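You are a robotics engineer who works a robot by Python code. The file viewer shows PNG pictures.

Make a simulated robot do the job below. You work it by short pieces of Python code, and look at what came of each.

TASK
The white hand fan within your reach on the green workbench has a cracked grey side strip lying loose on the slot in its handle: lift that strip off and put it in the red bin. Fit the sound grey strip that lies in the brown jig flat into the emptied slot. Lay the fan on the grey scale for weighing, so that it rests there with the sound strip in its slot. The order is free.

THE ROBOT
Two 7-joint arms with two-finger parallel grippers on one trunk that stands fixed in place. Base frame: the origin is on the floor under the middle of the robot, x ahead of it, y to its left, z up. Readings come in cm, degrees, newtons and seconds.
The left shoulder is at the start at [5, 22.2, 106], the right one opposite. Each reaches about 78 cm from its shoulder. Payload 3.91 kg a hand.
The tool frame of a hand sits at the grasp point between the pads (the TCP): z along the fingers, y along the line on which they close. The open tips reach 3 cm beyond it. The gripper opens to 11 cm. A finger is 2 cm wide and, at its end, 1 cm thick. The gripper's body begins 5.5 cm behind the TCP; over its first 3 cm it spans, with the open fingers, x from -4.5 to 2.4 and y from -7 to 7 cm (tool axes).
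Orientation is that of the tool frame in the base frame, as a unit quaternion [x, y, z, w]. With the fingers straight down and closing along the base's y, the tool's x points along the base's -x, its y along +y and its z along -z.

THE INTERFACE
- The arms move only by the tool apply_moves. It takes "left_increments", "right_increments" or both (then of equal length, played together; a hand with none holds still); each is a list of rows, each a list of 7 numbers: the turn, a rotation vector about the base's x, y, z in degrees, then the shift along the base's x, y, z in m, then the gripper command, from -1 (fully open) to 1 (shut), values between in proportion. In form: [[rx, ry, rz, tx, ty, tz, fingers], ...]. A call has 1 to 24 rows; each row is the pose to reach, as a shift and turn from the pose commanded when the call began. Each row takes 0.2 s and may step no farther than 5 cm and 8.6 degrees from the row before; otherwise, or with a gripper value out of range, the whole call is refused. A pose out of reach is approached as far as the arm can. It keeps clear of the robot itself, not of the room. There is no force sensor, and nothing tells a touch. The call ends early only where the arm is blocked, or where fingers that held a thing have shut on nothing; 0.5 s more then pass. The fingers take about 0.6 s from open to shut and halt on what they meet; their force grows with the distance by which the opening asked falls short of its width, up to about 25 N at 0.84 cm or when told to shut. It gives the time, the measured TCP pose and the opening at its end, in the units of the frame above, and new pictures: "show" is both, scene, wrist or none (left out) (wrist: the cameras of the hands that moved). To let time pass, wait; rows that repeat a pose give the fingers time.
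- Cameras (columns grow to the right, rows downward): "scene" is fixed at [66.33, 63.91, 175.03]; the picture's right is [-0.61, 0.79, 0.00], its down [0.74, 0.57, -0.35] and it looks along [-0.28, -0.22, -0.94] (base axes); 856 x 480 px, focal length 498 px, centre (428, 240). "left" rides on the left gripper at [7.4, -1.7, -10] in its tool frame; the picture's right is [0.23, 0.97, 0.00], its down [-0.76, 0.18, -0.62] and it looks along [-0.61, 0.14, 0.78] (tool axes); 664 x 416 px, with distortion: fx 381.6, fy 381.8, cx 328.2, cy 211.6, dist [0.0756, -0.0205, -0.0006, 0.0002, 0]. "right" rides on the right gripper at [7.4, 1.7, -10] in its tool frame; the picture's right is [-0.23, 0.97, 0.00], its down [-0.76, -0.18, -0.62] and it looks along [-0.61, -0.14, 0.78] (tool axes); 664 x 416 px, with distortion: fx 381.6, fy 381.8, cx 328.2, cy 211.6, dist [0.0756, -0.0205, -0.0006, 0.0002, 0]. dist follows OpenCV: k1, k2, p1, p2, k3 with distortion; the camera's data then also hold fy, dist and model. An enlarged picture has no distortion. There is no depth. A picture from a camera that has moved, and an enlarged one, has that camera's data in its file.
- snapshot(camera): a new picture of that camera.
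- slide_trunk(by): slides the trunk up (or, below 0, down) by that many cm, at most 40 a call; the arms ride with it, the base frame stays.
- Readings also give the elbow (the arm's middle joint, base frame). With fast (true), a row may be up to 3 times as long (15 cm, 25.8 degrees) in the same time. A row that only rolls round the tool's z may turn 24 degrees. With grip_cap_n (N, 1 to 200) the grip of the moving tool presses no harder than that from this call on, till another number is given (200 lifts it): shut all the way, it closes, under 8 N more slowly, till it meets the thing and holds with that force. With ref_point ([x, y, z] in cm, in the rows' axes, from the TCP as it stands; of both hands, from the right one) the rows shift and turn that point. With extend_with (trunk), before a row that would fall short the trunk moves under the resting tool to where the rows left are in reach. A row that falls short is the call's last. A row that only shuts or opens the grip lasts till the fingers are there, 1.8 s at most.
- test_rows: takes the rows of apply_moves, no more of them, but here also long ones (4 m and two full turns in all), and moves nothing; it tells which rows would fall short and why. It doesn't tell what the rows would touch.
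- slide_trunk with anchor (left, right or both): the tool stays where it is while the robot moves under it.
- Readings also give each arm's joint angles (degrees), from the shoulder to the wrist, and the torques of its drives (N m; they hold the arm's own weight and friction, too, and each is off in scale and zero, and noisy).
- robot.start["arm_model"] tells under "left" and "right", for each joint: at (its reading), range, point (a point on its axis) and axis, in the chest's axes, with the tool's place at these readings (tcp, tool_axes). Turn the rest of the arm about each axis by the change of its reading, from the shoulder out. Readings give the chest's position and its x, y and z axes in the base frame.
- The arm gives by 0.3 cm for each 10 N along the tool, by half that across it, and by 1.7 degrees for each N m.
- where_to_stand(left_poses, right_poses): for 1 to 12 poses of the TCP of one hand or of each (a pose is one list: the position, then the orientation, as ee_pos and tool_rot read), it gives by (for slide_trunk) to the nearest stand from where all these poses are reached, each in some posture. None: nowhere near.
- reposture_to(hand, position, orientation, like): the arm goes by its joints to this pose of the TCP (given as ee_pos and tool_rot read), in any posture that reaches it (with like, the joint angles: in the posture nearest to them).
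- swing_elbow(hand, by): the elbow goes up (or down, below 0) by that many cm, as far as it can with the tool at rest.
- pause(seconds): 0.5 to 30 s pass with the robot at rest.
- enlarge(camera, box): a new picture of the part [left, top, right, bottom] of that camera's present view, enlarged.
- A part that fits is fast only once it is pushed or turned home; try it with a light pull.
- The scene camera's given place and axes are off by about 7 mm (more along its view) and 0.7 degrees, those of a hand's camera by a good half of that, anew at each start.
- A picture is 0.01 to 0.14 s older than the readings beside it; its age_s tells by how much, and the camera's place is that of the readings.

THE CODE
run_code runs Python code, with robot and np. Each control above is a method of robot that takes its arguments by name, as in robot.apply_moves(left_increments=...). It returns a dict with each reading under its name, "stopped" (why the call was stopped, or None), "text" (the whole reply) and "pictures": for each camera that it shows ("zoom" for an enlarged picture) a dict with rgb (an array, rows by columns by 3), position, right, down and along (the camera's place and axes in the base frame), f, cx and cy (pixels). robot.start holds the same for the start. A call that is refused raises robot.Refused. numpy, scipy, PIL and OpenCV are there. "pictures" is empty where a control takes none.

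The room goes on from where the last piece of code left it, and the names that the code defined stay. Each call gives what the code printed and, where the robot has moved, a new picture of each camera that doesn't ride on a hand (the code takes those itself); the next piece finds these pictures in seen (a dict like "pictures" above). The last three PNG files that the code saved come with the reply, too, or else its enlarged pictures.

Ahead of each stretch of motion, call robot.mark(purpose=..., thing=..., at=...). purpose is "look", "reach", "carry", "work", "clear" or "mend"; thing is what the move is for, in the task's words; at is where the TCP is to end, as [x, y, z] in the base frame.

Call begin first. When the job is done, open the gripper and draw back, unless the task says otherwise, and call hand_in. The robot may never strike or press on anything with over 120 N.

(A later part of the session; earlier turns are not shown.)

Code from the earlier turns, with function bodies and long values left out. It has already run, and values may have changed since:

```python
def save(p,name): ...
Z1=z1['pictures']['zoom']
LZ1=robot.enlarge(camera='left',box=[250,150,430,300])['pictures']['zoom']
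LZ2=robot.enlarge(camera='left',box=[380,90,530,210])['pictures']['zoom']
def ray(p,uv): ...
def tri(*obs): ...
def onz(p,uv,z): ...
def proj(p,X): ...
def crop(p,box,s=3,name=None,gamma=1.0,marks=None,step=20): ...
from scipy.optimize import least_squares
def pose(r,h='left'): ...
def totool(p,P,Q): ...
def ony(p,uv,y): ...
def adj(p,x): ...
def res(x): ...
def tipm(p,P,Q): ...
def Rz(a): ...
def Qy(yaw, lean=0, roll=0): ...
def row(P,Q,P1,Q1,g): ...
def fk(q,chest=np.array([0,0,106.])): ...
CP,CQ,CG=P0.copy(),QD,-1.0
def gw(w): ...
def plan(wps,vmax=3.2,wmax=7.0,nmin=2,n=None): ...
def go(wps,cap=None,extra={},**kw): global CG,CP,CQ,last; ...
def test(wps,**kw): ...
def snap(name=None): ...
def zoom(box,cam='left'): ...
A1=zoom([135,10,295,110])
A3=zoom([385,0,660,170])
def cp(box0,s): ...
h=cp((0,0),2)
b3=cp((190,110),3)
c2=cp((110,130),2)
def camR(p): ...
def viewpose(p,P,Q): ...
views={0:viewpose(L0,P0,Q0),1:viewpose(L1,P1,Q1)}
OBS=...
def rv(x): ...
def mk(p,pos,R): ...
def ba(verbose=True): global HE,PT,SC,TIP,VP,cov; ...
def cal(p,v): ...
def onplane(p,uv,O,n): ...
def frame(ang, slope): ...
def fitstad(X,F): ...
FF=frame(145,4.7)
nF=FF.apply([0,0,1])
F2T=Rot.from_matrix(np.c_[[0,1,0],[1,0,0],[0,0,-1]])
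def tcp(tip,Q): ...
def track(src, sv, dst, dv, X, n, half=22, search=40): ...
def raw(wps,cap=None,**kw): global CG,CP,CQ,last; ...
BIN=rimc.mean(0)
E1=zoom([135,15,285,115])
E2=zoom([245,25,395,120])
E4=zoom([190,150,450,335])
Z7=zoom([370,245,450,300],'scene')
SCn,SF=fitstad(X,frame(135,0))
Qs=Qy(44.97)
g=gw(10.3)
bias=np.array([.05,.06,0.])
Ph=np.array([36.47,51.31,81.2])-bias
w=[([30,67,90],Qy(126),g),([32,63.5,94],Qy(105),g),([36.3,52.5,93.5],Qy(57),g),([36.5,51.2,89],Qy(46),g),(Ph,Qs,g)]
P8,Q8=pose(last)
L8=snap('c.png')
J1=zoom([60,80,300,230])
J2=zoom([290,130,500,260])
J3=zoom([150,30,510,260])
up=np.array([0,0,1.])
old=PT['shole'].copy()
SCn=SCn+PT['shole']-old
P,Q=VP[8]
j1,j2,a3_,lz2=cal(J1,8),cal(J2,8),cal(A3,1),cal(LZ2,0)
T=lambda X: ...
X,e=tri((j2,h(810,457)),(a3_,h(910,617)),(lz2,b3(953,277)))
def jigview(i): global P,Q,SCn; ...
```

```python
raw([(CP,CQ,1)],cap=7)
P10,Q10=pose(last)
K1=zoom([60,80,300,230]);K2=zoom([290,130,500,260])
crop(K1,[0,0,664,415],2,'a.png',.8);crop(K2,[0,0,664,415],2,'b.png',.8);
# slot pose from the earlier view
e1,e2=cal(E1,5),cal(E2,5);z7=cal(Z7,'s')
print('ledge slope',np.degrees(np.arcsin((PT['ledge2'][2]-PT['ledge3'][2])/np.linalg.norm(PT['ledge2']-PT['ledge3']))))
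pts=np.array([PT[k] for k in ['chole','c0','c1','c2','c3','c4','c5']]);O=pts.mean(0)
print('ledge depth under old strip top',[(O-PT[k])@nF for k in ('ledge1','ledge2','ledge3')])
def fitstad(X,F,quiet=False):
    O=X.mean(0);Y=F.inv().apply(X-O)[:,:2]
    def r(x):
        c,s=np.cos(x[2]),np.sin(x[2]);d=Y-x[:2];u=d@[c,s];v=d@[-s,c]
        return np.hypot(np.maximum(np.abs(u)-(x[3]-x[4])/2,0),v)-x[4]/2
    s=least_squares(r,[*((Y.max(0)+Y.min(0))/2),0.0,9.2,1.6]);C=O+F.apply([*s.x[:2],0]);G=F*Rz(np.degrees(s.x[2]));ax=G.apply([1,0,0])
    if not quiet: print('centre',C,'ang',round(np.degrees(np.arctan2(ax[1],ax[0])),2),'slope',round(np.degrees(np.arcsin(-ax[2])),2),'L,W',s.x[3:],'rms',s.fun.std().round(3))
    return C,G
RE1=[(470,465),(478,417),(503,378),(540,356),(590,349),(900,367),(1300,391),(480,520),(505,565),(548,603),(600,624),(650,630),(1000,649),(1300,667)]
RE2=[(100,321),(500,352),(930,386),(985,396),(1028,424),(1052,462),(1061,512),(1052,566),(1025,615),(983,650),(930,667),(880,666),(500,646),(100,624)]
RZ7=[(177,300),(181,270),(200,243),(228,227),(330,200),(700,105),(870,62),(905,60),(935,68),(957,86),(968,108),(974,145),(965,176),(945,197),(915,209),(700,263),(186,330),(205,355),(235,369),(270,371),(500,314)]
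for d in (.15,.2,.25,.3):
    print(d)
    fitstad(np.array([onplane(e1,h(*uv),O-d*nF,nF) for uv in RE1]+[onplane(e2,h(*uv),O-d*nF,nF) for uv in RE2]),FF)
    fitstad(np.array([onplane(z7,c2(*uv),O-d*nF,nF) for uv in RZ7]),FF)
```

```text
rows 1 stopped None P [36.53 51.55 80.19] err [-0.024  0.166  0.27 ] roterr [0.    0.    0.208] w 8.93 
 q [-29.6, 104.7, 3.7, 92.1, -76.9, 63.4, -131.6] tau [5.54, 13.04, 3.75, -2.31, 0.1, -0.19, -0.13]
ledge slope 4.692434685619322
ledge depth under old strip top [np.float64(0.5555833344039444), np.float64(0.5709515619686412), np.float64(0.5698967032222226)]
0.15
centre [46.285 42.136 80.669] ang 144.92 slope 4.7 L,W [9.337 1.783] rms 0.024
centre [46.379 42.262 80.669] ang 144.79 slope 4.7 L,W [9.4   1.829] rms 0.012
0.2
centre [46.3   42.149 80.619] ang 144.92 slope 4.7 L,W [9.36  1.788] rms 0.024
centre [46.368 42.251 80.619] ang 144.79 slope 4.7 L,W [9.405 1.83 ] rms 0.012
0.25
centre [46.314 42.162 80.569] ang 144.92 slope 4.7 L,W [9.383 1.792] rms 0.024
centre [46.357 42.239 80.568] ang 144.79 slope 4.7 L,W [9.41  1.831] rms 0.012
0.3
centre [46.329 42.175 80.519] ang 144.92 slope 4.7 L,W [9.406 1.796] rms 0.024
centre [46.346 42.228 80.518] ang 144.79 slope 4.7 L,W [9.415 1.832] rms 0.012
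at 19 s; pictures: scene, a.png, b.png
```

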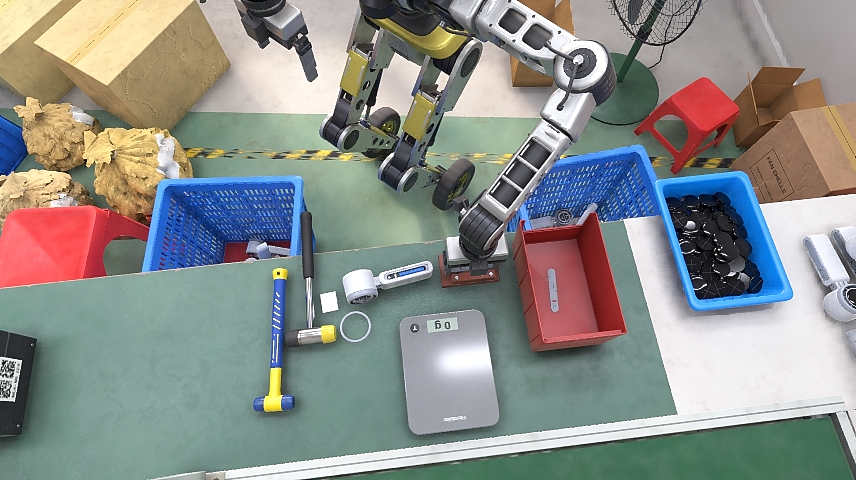

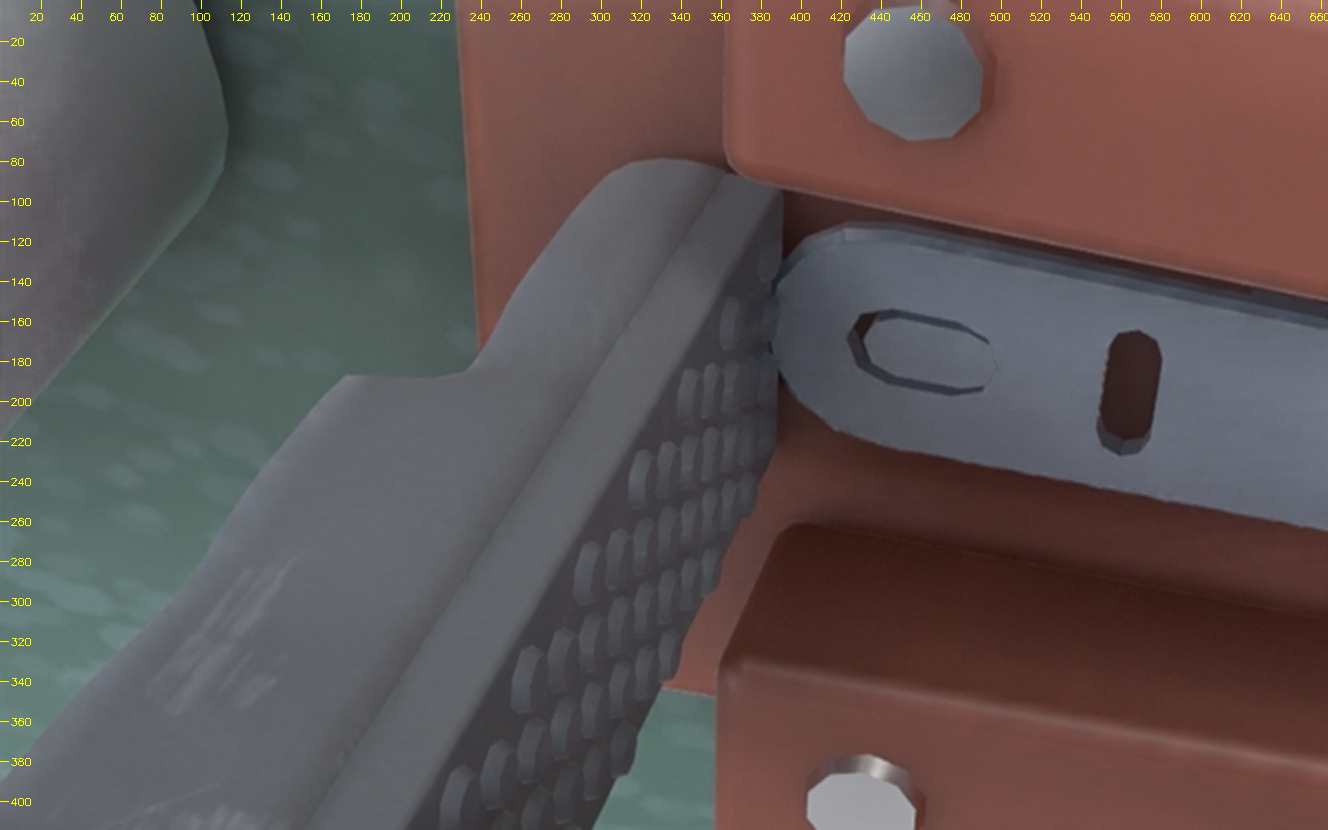

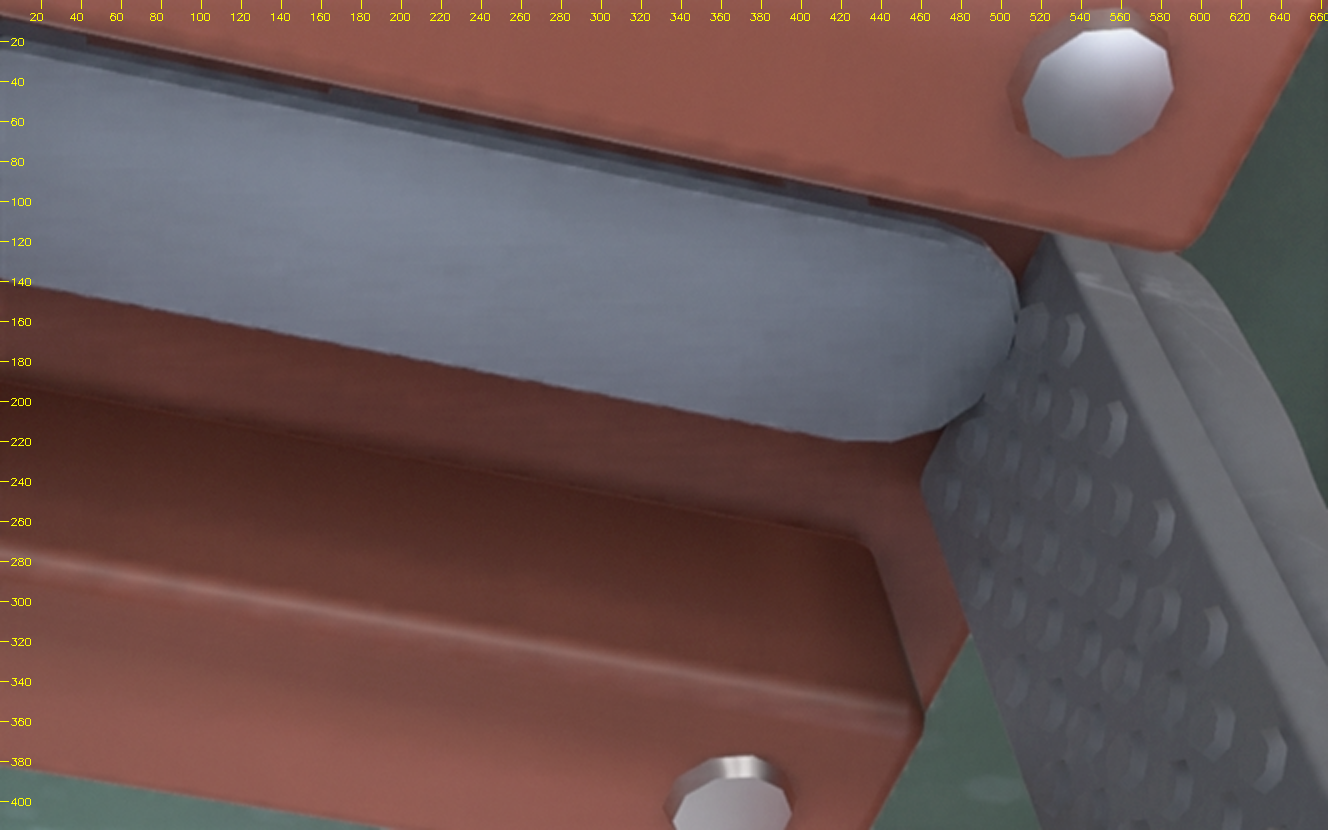

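```python
SL=np.array([46.33,42.19,80.54]);SLF=frame(144.9,4.7);nF=SLF.apply([0,0,1])
Qp=SLF*F2T
Pp=tcp(SL,Qp)-Qp.apply([0.1,0,0])
robot.mark(purpose='carry',thing="sound grey strip to the slot in the fan's handle",at=[float(x) for x in Pp])
bias=np.array([0,.05,.15])
Ph=Pp+3.0*nF-bias
go([(CP+[0,0,3],CQ,1),([38.5,49.4,86],Qy(47),1),(Ph,Qp,1)],vmax=2.5)
P11,Q11=pose(last);L11=snap('c.png');views[11]=viewpose(L11,P11,Q11)
M1=zoom([150,50,342,190]);M2=zoom([290,85,482,220])
crop(M1,[0,0,664,415],2,'a.png');crop(M2,[0,0,664,415],2,'b.png');
```

```text
rows 9 stopped None P [45.81 42.51 86.36] err [-0.2    0.023  0.357] roterr [0.399 0.067 0.089] w 8.92 
 q [-44.2, 123.7, 20.4, 88.5, -61.1, 60.1, -114.9] tau [10.61, 8.07, 3.81, -3.53, 0.03, -0.14, -0.19] chest [0.03, 0.1, 105.96]
cam-derived minus reading [-0.024 -0.098 -0.01 ] [-0.189  0.053 -0.017]
at 21 s; pictures: scene, c.png, a.png, b.png
```

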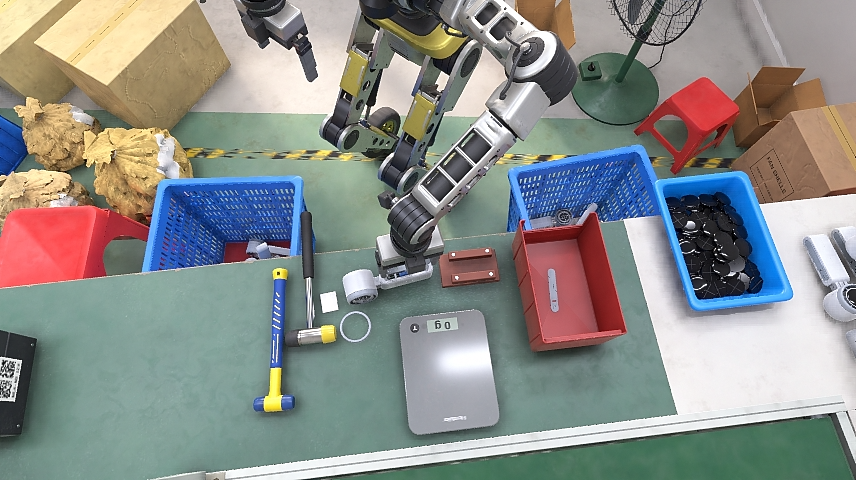

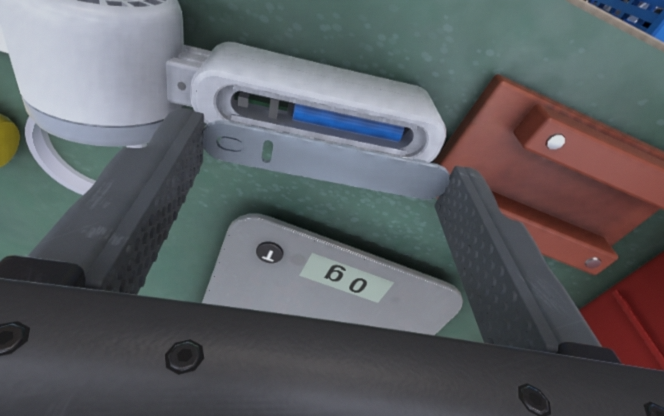

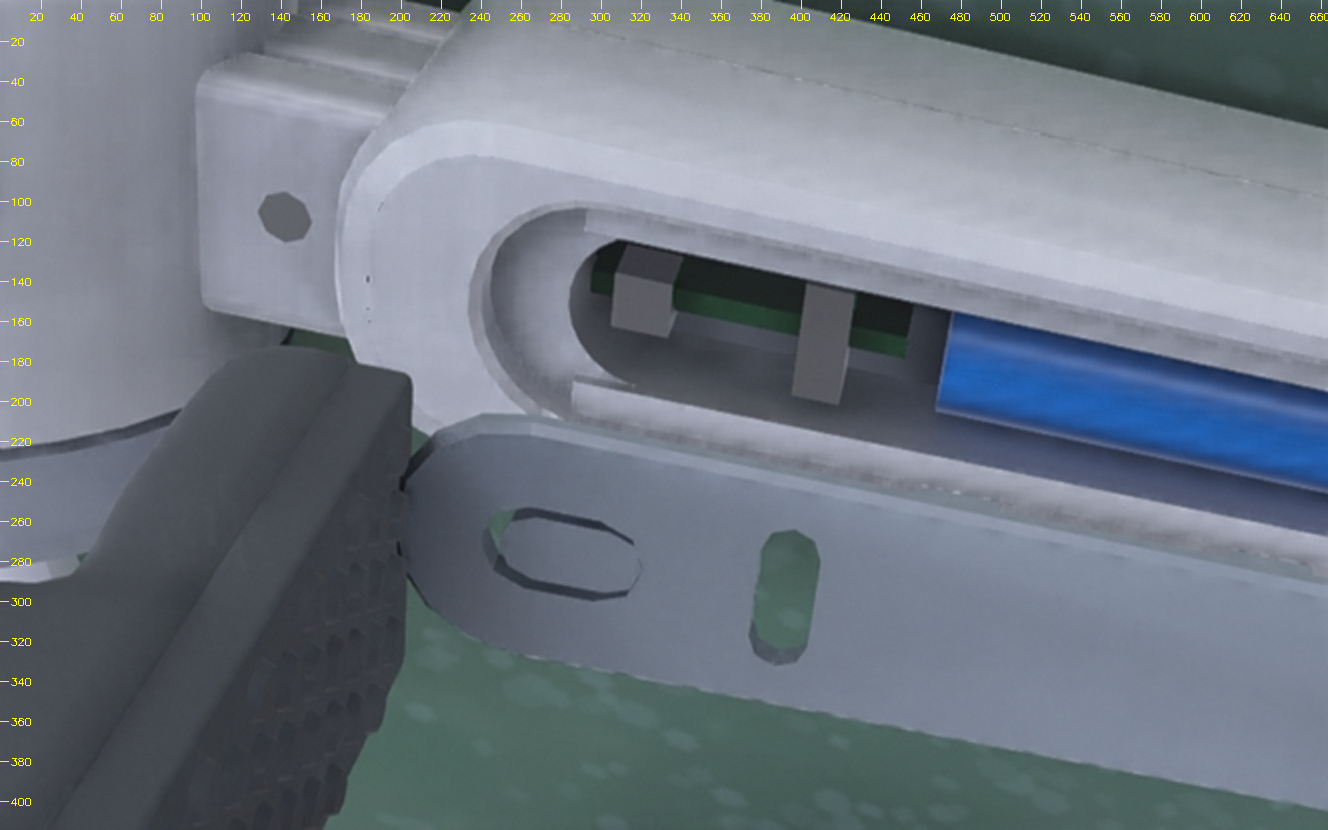

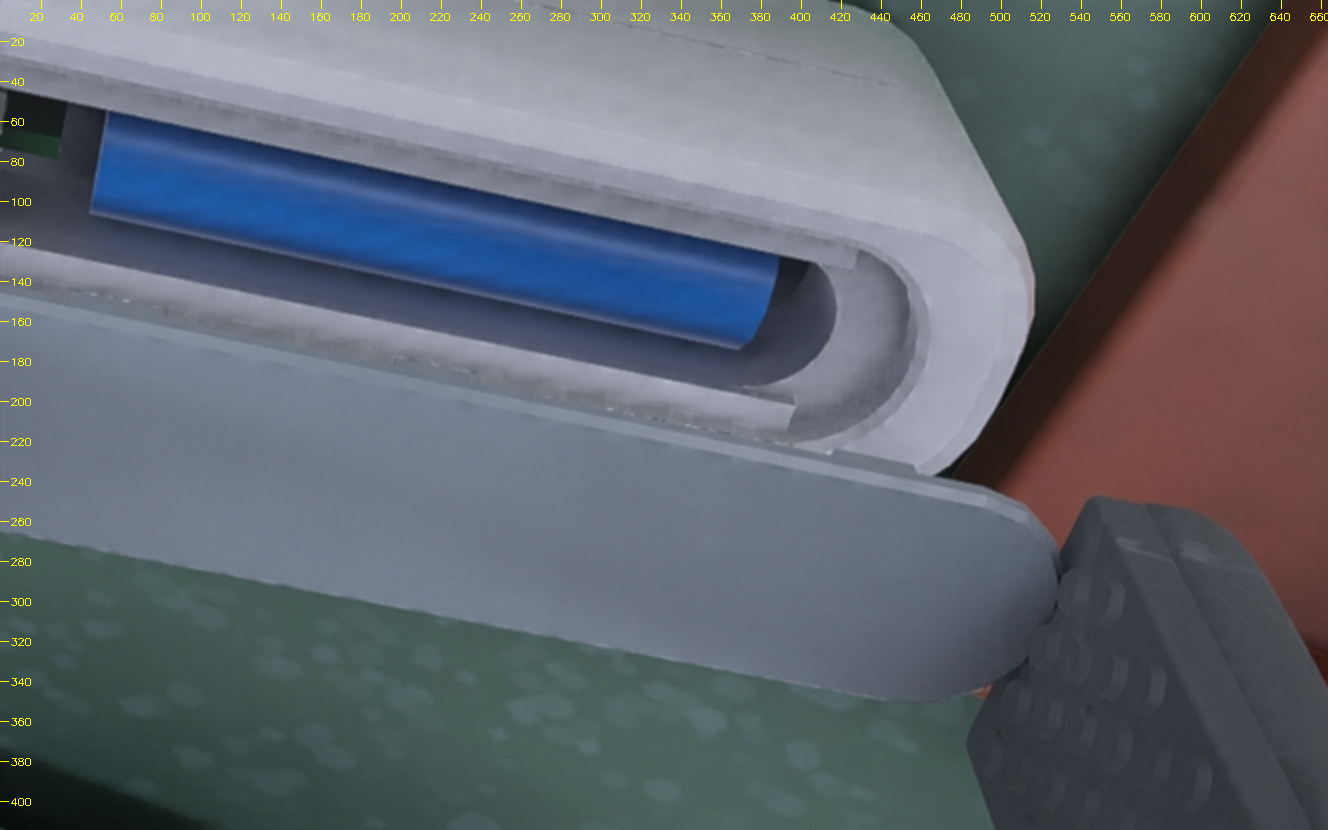

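```python
for k,p,uv in [('hinge',M1,(285,216.5)),('switch',M1,(643,304.5)),('ledge1',M1,(573,381)),('ledge2',M1,(584,230)),('ledge3',M2,(853,269))]: OBS[k].append((11,p,h(*uv)))
OBS['ledge4']=[('s',Z7,c2(924,180)),(5,E2,h(930,606)),(11,M2,h(795,406))]
ba(False)
print([(k,PT[k]) for k in PT if 'ledge' in k])
pts=np.array([PT[k] for k in ['chole','c0','c1','c2','c3','c4','c5']]);O=pts.mean(0)
LC=np.mean([PT['ledge%d'%i] for i in (1,2,3,4)],0);print('ledge centre',LC,'+.28',LC+.28*nF)
m1,m2=cal(M1,11),cal(M2,11);e1,e2=cal(E1,5),cal(E2,5);z7=cal(Z7,'s')
RM1=[(468,298),(476,258),(498,226),(533,206),(580,201),(800,245),(1100,308),(476,342),(499,384),(527,412)]
RM2=[(200,97),(500,160),(830,229),(878,246),(912,278),(929,318),(925,361),(905,402),(872,432),(830,449)]
for d in (.24,.28,.32):
    print(d)
    fitstad(np.array([onplane(e1,h(*uv),LC+d*nF,nF) for uv in RE1]+[onplane(e2,h(*uv),LC+d*nF,nF) for uv in RE2]),SLF)
    fitstad(np.array([onplane(z7,c2(*uv),LC+d*nF,nF) for uv in RZ7]),SLF)
    fitstad(np.array([onplane(m1,h(*uv),LC+d*nF,nF) for uv in RM1]+[onplane(m2,h(*uv),LC+d*nF,nF) for uv in RM2]),SLF)
# strip in the tool frame: top face outline
t1,t2=cal(M1,'t'),cal(M2,'t');FT=F2T.inv()
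TOP1=[(480,433),(530,434),(800,491),(1100,551),(1300,591),(440,449),(412,572),(430,606),(470,636),(520,655),(800,710),(1100,766)]
TOP2=[(300,372),(600,433),(900,493),(980,505),(1025,523),(1050,552),(1057,588),(1024,662),(985,687),(935,701),(885,698),(600,646),(300,589)]
for dz in (.1,.15,.2):
    print('dz',dz);fitstad(np.array([onz(t1,h(*uv),TIP[0]-dz) for uv in TOP1]+[onz(t2,h(*uv),TIP[0]-dz) for uv in TOP2]),FT)
    print('hole',onz(t1,h(785,597),TIP[0]-dz),'at grasp',onz(cal(K1,'t'),h(1129,392),TIP[0]-dz))
P,Q=VP[11];print('slot in tool',Q.inv().apply(LC+.28*nF-P),np.degrees((Q.inv()*Qp).as_rotvec()),'now',P-CP)
```

```text
cost 20.86098038741993 n 146 max 1.8121382263429098
HE [-0.179 -0.014  0.598 -0.141 -0.166  0.093] [0.03  0.031 0.183 0.099 0.11  0.1  ]
SC [ 0.655  0.059  0.73  -0.221  0.319  0.669]
TIP [2.624 0.961] [0.183 0.013]
[[-0.013  0.036 -0.007  0.054  0.042  0.02 ]
 [-0.032  0.045  0.018  0.016  0.003 -0.017]
 [ 0.015 -0.03  -0.008 -0.027 -0.02  -0.004]
 [-0.022 -0.032 -0.009 -0.007  0.     0.008]
 [ 0.08   0.02   0.008  0.032 -0.036 -0.052]
 [-0.025  0.033 -0.017 -0.     0.005 -0.002]
 [ 0.005 -0.089  0.029 -0.007 -0.01   0.017]
 [-0.01   0.016 -0.017 -0.007 -0.008  0.032]]
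[('ledge1', array([49.944, 40.363, 80.599])), ('ledge2', array([49.305, 39.433, 80.58 ])), ('ledge3', array([42.774, 43.999, 79.934])), ('ledge4', array([43.436, 44.934, 79.934]))]
ledge centre [46.365 42.182 80.262] +.28 [46.346 42.196 80.541]
0.24
centre [46.339 42.179 80.501] ang 144.91 slope 4.7 L,W [9.42  1.799] rms 0.024
centre [46.344 42.219 80.5  ] ang 144.79 slope 4.7 L,W [9.419 1.833] rms 0.012
centre [46.346 42.182 80.501] ang 144.97 slope 4.7 L,W [9.416 1.793] rms 0.011
0.28
centre [46.328 42.169 80.541] ang 144.91 slope 4.7 L,W [9.402 1.796] rms 0.024
centre [46.353 42.228 80.54 ] ang 144.79 slope 4.7 L,W [9.415 1.832] rms 0.012
centre [46.336 42.166 80.542] ang 144.97 slope 4.7 L,W [9.391 1.788] rms 0.011
0.32
centre [46.316 42.159 80.581] ang 144.91 slope 4.7 L,W [9.384 1.792] rms 0.024
centre [46.362 42.237 80.58 ] ang 144.79 slope 4.7 L,W [9.411 1.831] rms 0.012
centre [46.326 42.149 80.582] ang 144.97 slope 4.7 L,W [9.367 1.784] rms 0.011
dz 0.1
centre [0.045 0.037 2.524] ang 90.07 slope -0.0 L,W [9.124 1.468] rms 0.012
hole [ 0.069 -2.282  2.524] at grasp [ 0.072 -2.286  2.524]
dz 0.15
centre [0.075 0.029 2.474] ang 90.07 slope -0.0 L,W [9.086 1.462] rms 0.012
hole [ 0.099 -2.279  2.474] at grasp [ 0.102 -2.284  2.474]
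dz 0.2
centre [0.105 0.022 2.424] ang 90.07 slope -0.0 L,W [9.048 1.455] rms 0.012
hole [ 0.129 -2.277  2.424] at grasp [ 0.132 -2.282  2.424]
slot in tool [-0.073 -0.165  5.828] [0.228 0.165 0.096] now [-0.222 -0.01   0.335]
at 21 s; pictures: none, as the robot has not moved
```

```python
SL=np.array([46.341,42.184,80.53]);SLoff=SL-LC
ST=np.array([0.09,0.03,TIP[0]])
def want(hgt): return SL+hgt*nF-Qp.apply(ST)
dR=Qp*Q.inv()
go([(CP+want(0.3)-P,dR*CQ,1)],n=5)
def slotview(i,src=11):
    global P,Q,N1,N2,SL
    Pp,Qq=pose(last);L=snap();views[i]=viewpose(L,Pp,Qq)
    N1=zoom([110,60,342,205]);N2=zoom([290,100,490,230]);N3=zoom([470,90,664,310])
    crop(N1,[0,0,664,415],2,'a.png');crop(N2,[0,0,664,415],2,'b.png');crop(N3,[0,0,664,415],2,'c.png')
    return N1,N2,N3
V12=slotview(12)
```

```text
rows 5 stopped None P [46.17 42.37 83.26] err [-0.273 -0.018  0.148] roterr [ 0.156 -0.102  0.034] w 8.92 
 q [-50.1, 124.6, 21.5, 86.9, -60.7, 55.5, -115.5] tau [10.36, 7.75, 3.7, -3.87, 0.13, -0.05, -0.12] chest [0.03, 0.09, 105.96]
cam-derived minus reading [ 0.121 -0.02  -0.081] [-0.115 -0.139  0.194]
at 23 s; pictures: scene, a.png, b.png, c.png
```

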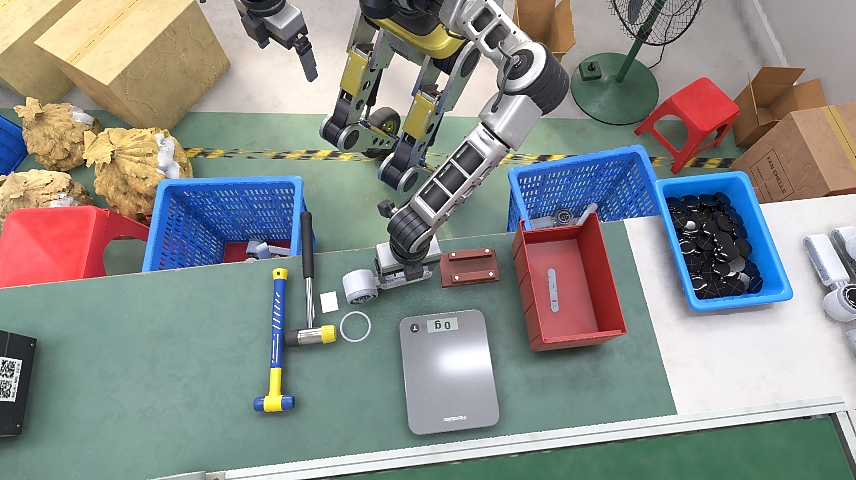

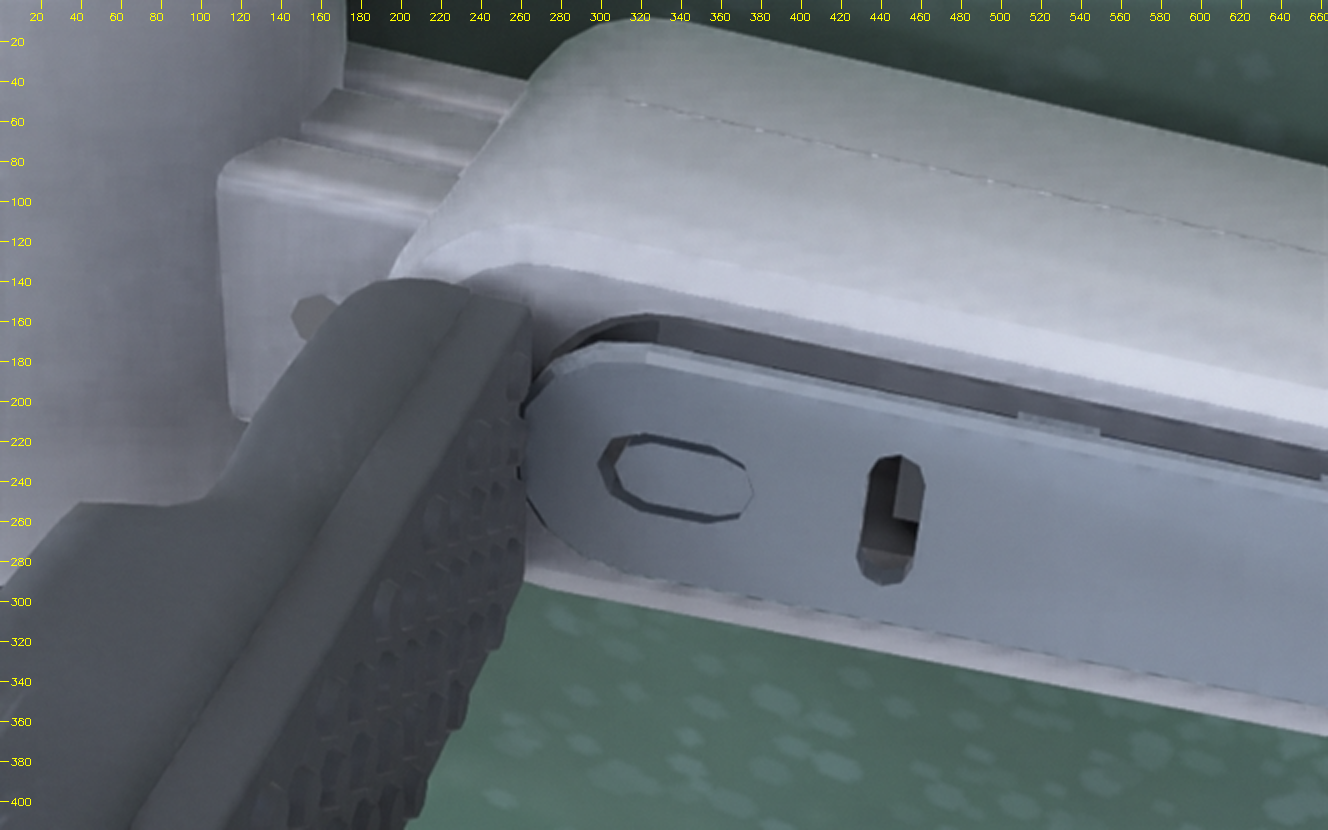

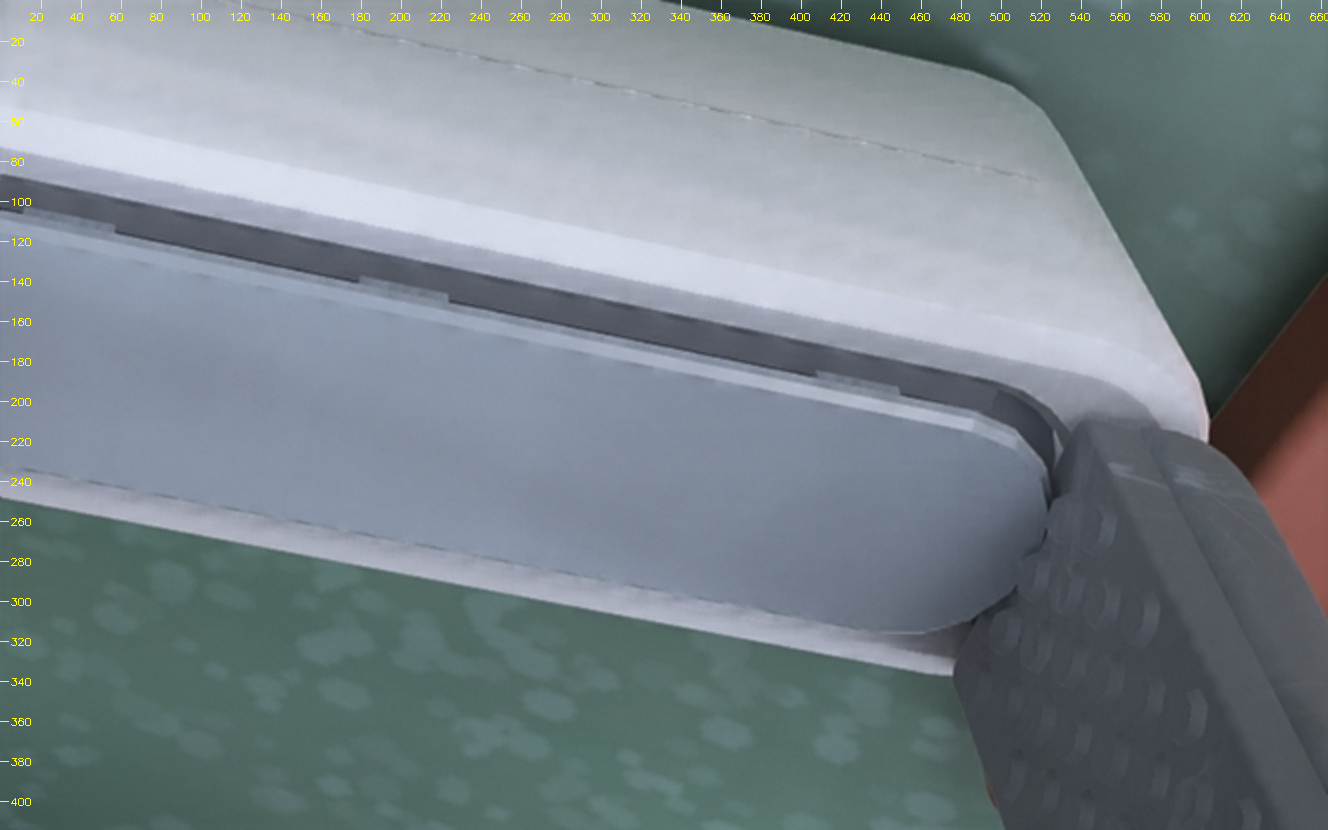

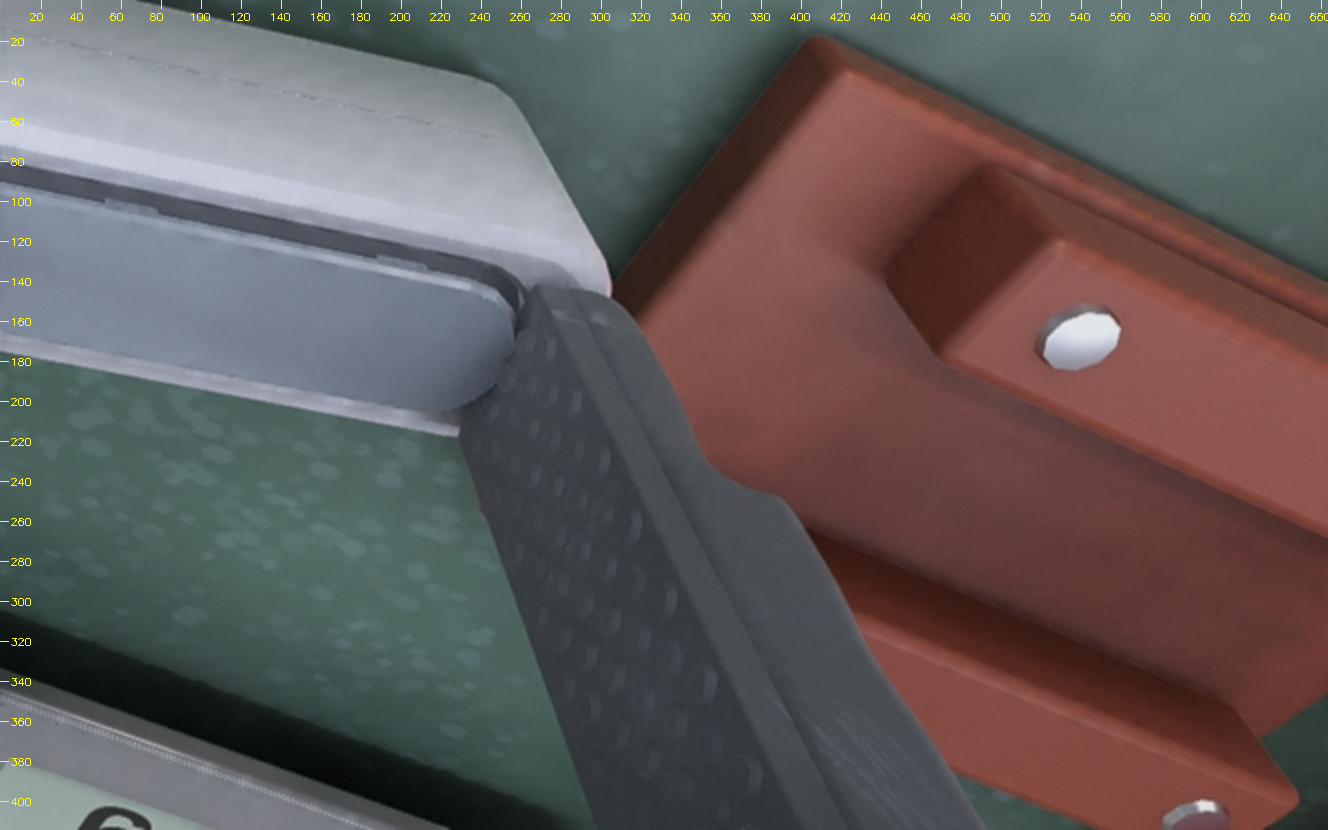

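```python
N4=zoom([215,235,475,365])
N1,N2,N3=V12
OBS['hinge'].append((12,N1,h(318,319.5)));OBS['screwA'].append((12,N3,h(1082,341)))
OBS['neck1']=[(1,A1,h(134,222)),(5,E1,h(238,203)),(11,M1,h(298,8))]
del OBS['neck1']
crop(E4,[0,0,664,415],2,'a.png');crop(N4,[0,0,664,415],2,'b.png');crop(Z1,[360,400,640,480],4,'c.png');
```

```text
at 23 s; pictures: a.png, b.png, c.png
```

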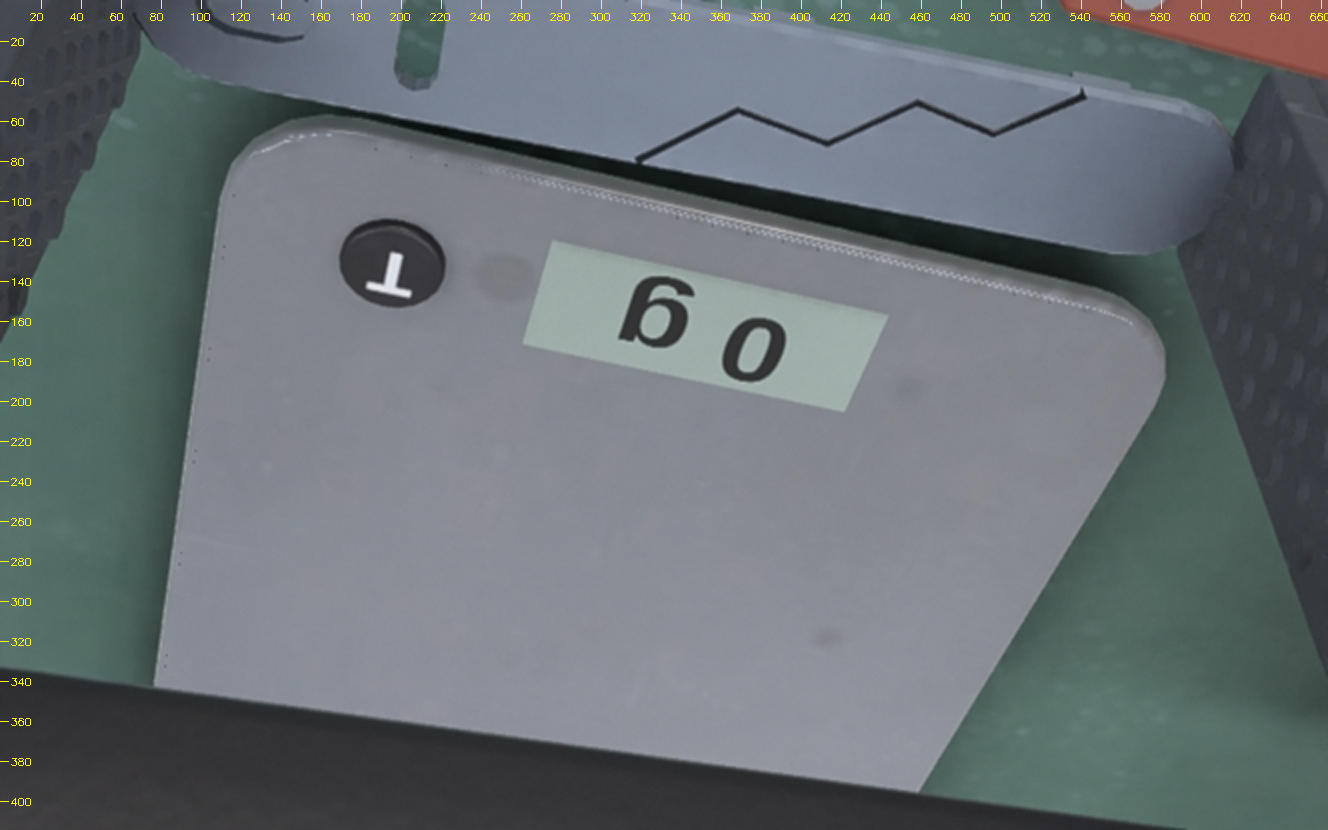

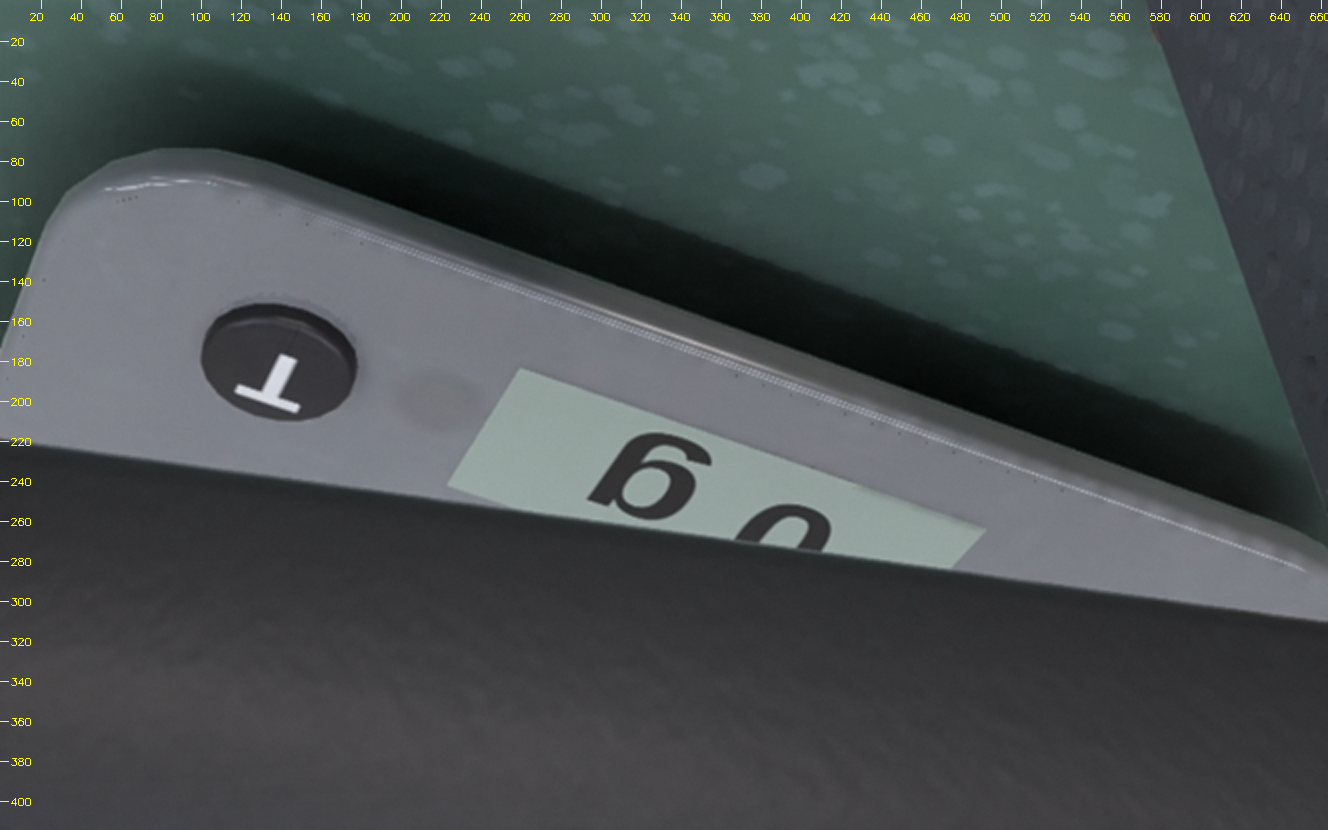

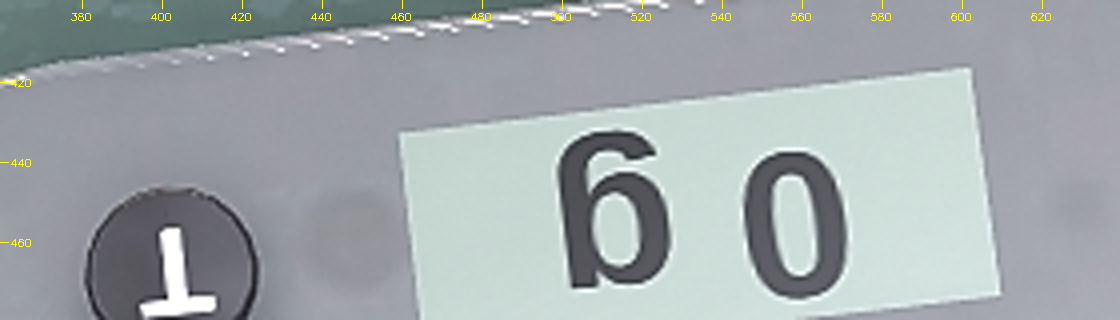

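```python
d4=cp((360,400),4)
OBS['d1']=[('s',Z1,d4(399,134)),(5,E4,h(553,240)),(12,N4,h(520,368))]
OBS['d2']=[('s',Z1,d4(971,68)),(5,E4,h(889,316)),(12,N4,h(987,530))]
OBS['d3']=[(5,E4,h(523,343)),(12,N4,h(447,484))]
OBS['Tt']=[('s',Z1,d4(170,228)),(5,E4,h(397,253)),(12,N4,h(289,356))]
for k in ['d1','d2','d3']:
    X=tri(*[(cal(p,v if v!=12 else views[12]),uv) for v,p,uv in OBS[k]])[0];X[2]=78.5
    src=[(p,uv) for v,p,uv in OBS[k] if v==5][0]
    u2,sc=track(src,5,LZ1,0,X,up,half=8,search=12);print(k,u2,sc)
    if sc>.9: OBS[k].append((0,LZ1,tuple(u2)))
ba(False)
print([(k,PT[k]) for k in ('d1','d2','d3','Tt')])
LC=np.mean([PT['ledge%d'%i] for i in (1,2,3,4)],0);SL=LC+SLoff
P,Q=VP[12];print('slot in tool minus strip',Q.inv().apply(SL-P)-ST,np.degrees((Q.inv()*Qp).as_rotvec()),'now',P-CP)
def stad(L,W,n=13):
    a=np.linspace(-np.pi/2,np.pi/2,n);r=W/2;c=L/2-r
    s=np.linspace(c,-c,25)[1:-1]
    hlf=np.r_[np.c_[c+r*np.cos(a),r*np.sin(a)],np.c_[s,np.full_like(s,r)]]
    return np.c_[np.r_[hlf,-hlf],np.zeros(2*len(hlf))]
R_=list(SL+SLF.apply(stad(9.4,1.8)))+[PT['ledge2']+SLF.apply([0,t,0]) for t in (0,.1,.2)]+[PT['ledge3']+SLF.apply([0,t,0]) for t in (0,.1,.2)]
crop(N1,[100,80,500,330],3,'a.png',marks=[proj(cal(N1,12),X) for X in R_]);crop(N2,[250,120,650,370],3,'b.png',marks=[proj(cal(N2,12),X) for X in R_]);
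```

```text
d1 [525.473 284.995] 0.9804239
d2 [647.042 235.412] 0.9861507
d3 [546.051 314.999] 0.9959588
cost 23.651989933998962 n 166 max 1.8583092926323985
HE [-0.189 -0.02   0.631 -0.173 -0.118  0.104] [0.028 0.03  0.182 0.093 0.101 0.098]
SC [ 0.596  0.056  0.701 -0.211  0.296  0.698]
TIP [2.662 0.961] [0.181 0.013]
[[-0.01   0.033 -0.013  0.052  0.031  0.015]
 [-0.036  0.048  0.008  0.02   0.006 -0.018]
 [ 0.003 -0.024 -0.019 -0.023 -0.015 -0.007]
 [-0.037 -0.028 -0.017 -0.007  0.002  0.007]
 [ 0.078  0.024 -0.001  0.032 -0.025 -0.049]
 [-0.034  0.036 -0.017  0.     0.006 -0.001]
 [-0.006 -0.086  0.03  -0.007 -0.01   0.019]
 [-0.022  0.02  -0.027 -0.005 -0.003  0.03 ]
 [ 0.063 -0.023  0.053 -0.012 -0.014 -0.008]]
[('d1', array([51.106, 51.103, 78.057])), ('d2', array([46.873, 55.34 , 78.07 ])), ('d3', array([52.779, 52.78 , 78.062])), ('Tt', array([53.389, 49.897, 78.33 ]))]
slot in tool minus strip [0.014 0.101 0.168] [-0.366  0.022  0.051] now [-0.15  -0.051  0.16 ]
at 23 s; pictures: a.png, b.png
```

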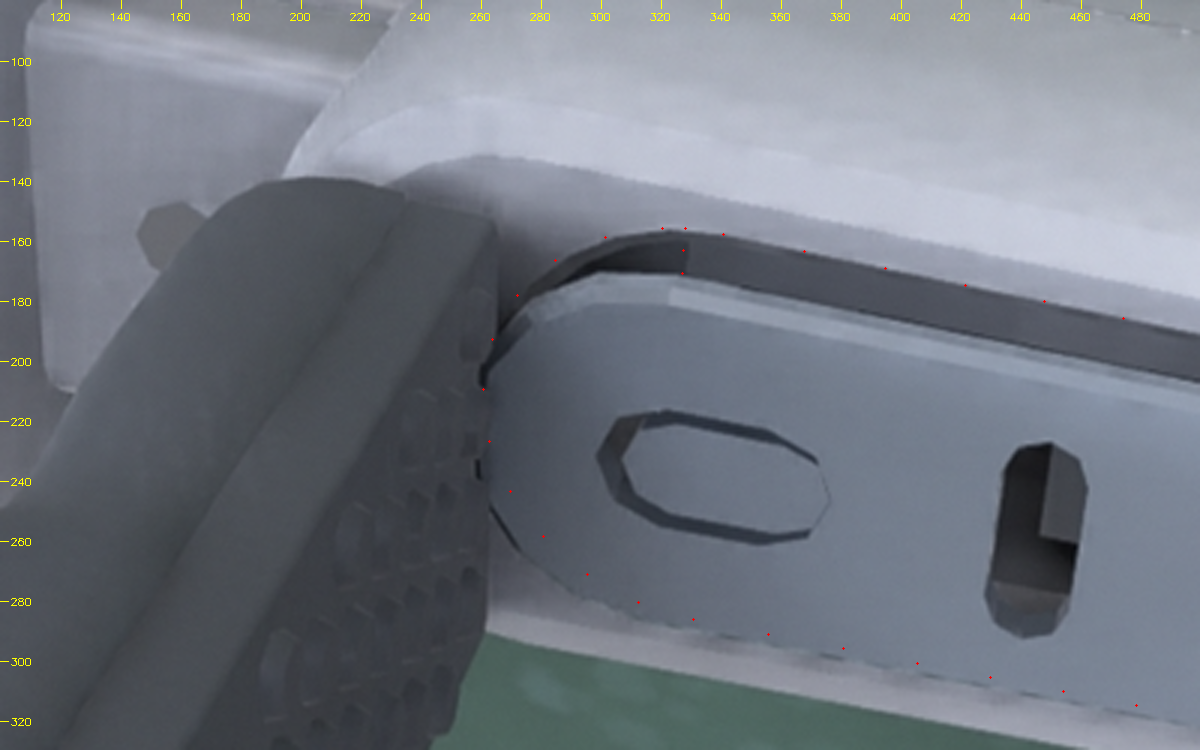

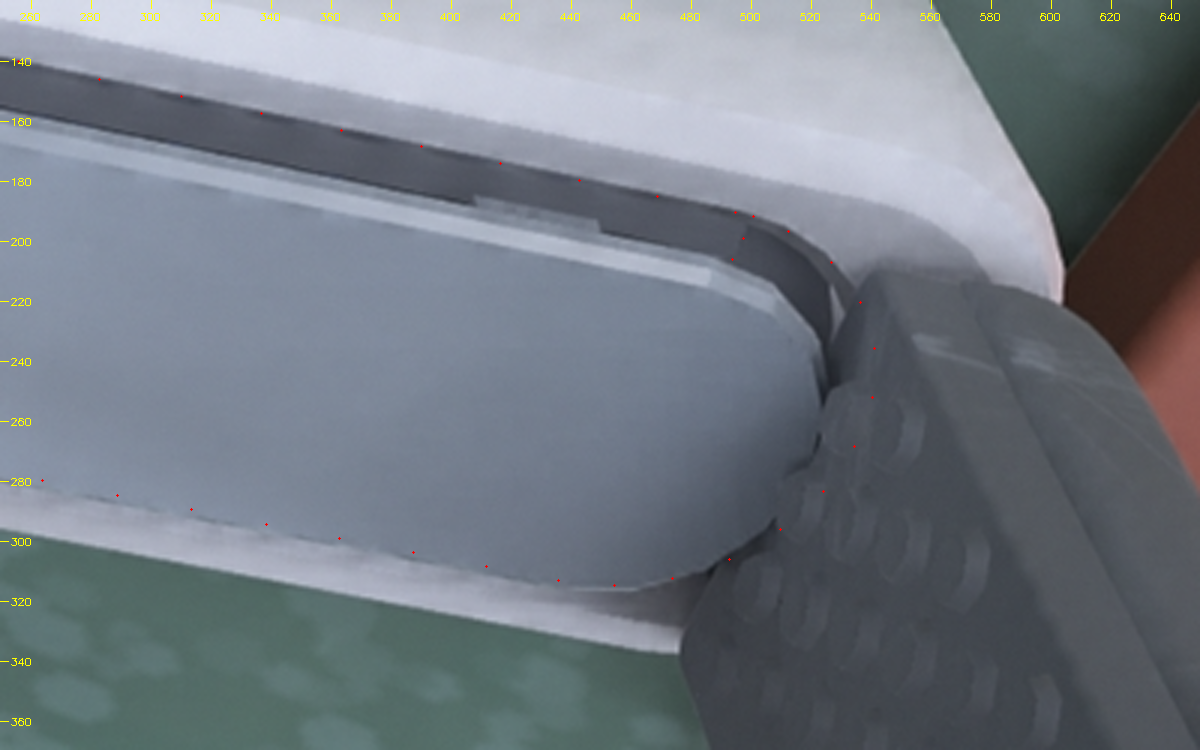

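```python
ST=np.array([0.09,0.03,TIP[0]])
Qn=CQ*rv([-0.25,0,0]);tipc=CP+CQ.apply(ST)
raw([(tipc+CQ.apply([0.01,0.10,0.0])-Qn.apply(ST),Qn,1),(tipc+CQ.apply([0.01,0.10,0.12])-Qn.apply(ST),Qn,1)])
V13=slotview(13);N4b=zoom([215,235,475,365])
def relpose(i,V,N4n,ref=12,Vr=V12,N4r=N4):
    global P,Q,SL,LC,ST
    for k,src,dst,hf in [('hinge',Vr[0],V[0],0),('screwA',Vr[2],V[2],26),('d1',N4r,N4n,14),('d2',N4r,N4n,10),('Tt',N4r,N4n,16)]:
        uv=[o[2] for o in OBS[k] if o[0]==ref][0]
        if hf==0: continue
        u2,sc=track((src,uv),ref,dst,views[i],PT[k],up,half=hf,search=25);print(k,u2-uv,sc)
        if sc>.85: OBS[k].append((i,dst,tuple(u2)))
    # a mark on the fan: corner of the neck
    uv=h(226,170);X=onplane(cal(Vr[0],ref),uv,PT['hinge']-.1*nF,nF)
    u2,sc=track((Vr[0],uv),ref,V[0],views[i],X,nF,half=22,search=25);print('neck',u2-uv,sc)
    ba(False);LC=np.mean([PT['ledge%d'%j] for j in (1,2,3,4)],0);SL=LC+SLoff;ST=np.array([0.09,0.03,TIP[0]])
    X=onplane(cal(Vr[0],ref),uv,PT['hinge']-.1*nF,nF);print('neck seen minus predicted',u2-proj(cal(V[0],i),X))
    P,Q=VP[i];print('slot in tool minus strip',Q.inv().apply(SL-P)-ST,np.degrees((Q.inv()*Qp).as_rotvec()),'now',P-CP)
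    R_=list(SL+SLF.apply(stad(9.4,1.8)))+[PT['ledge2']+SLF.apply([0,t,0]) for t in (0,.1,.2)]+[PT['ledge3']+SLF.apply([0,t,0]) for t in (0,.1,.2)]
    crop(V[0],[100,80,500,330],3,'a.png',marks=[proj(cal(V[0],i),X) for X in R_]);crop(V[1],[250,120,650,370],3,'b.png',marks=[proj(cal(V[1],i),X) for X in R_])
relpose(13,V13,N4b)
```

```text
rows 2 stopped None P [46.22 42.39 83.24] err [-0.154 -0.035  0.256] roterr [ 0.059 -0.148  0.133] w 8.93 
 q [-50.5, 124.8, 21.7, 86.5, -60.4, 55.7, -115.7] tau [8.64, 7.68, 3.35, -3.87, 0.12, -0.55, -0.13]
cam-derived minus reading [ 0.06   0.083 -0.011] [-0.082  0.004  0.257]
screwA [ 1.527 -1.364] 0.9957978
d1 [ 0.358 -0.377] 0.99042076
d2 [ 0.612 -0.625] 0.98848283
Tt [-0.026  0.009] 0.9917031
neck [ 0.088 -1.462] 0.9920573
cost 26.915644382795254 n 174 max 1.9135849525376012
HE [-0.19  -0.021  0.67  -0.179 -0.107  0.106] [0.028 0.03  0.181 0.093 0.1   0.096]
SC [ 0.562  0.022  0.616 -0.195  0.295  0.705]
TIP [2.703 0.961] [0.18  0.013]
[[-0.005  0.038 -0.018  0.05   0.035  0.022]
 [-0.046  0.054  0.004  0.023  0.01  -0.013]
 [-0.011 -0.015 -0.02  -0.021 -0.011 -0.003]
 [-0.051 -0.018 -0.017 -0.006  0.004  0.008]
 [ 0.07   0.032 -0.006  0.034 -0.016 -0.042]
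 [-0.041  0.039 -0.015  0.001  0.007  0.001]
 [-0.014 -0.084  0.033 -0.007 -0.01   0.021]
 [-0.037  0.03  -0.029 -0.002  0.001  0.033]
 [ 0.046 -0.013  0.052 -0.011 -0.008  0.005]
 [ 0.086 -0.063  0.014 -0.003 -0.028 -0.044]]
neck seen minus predicted [0.178 1.188]
slot in tool minus strip [0.068 0.121 0.095] [-0.121 -0.046  0.163] now [-0.038 -0.056  0.264]
at 24 s; pictures: scene, c.png, a.png, b.png
```

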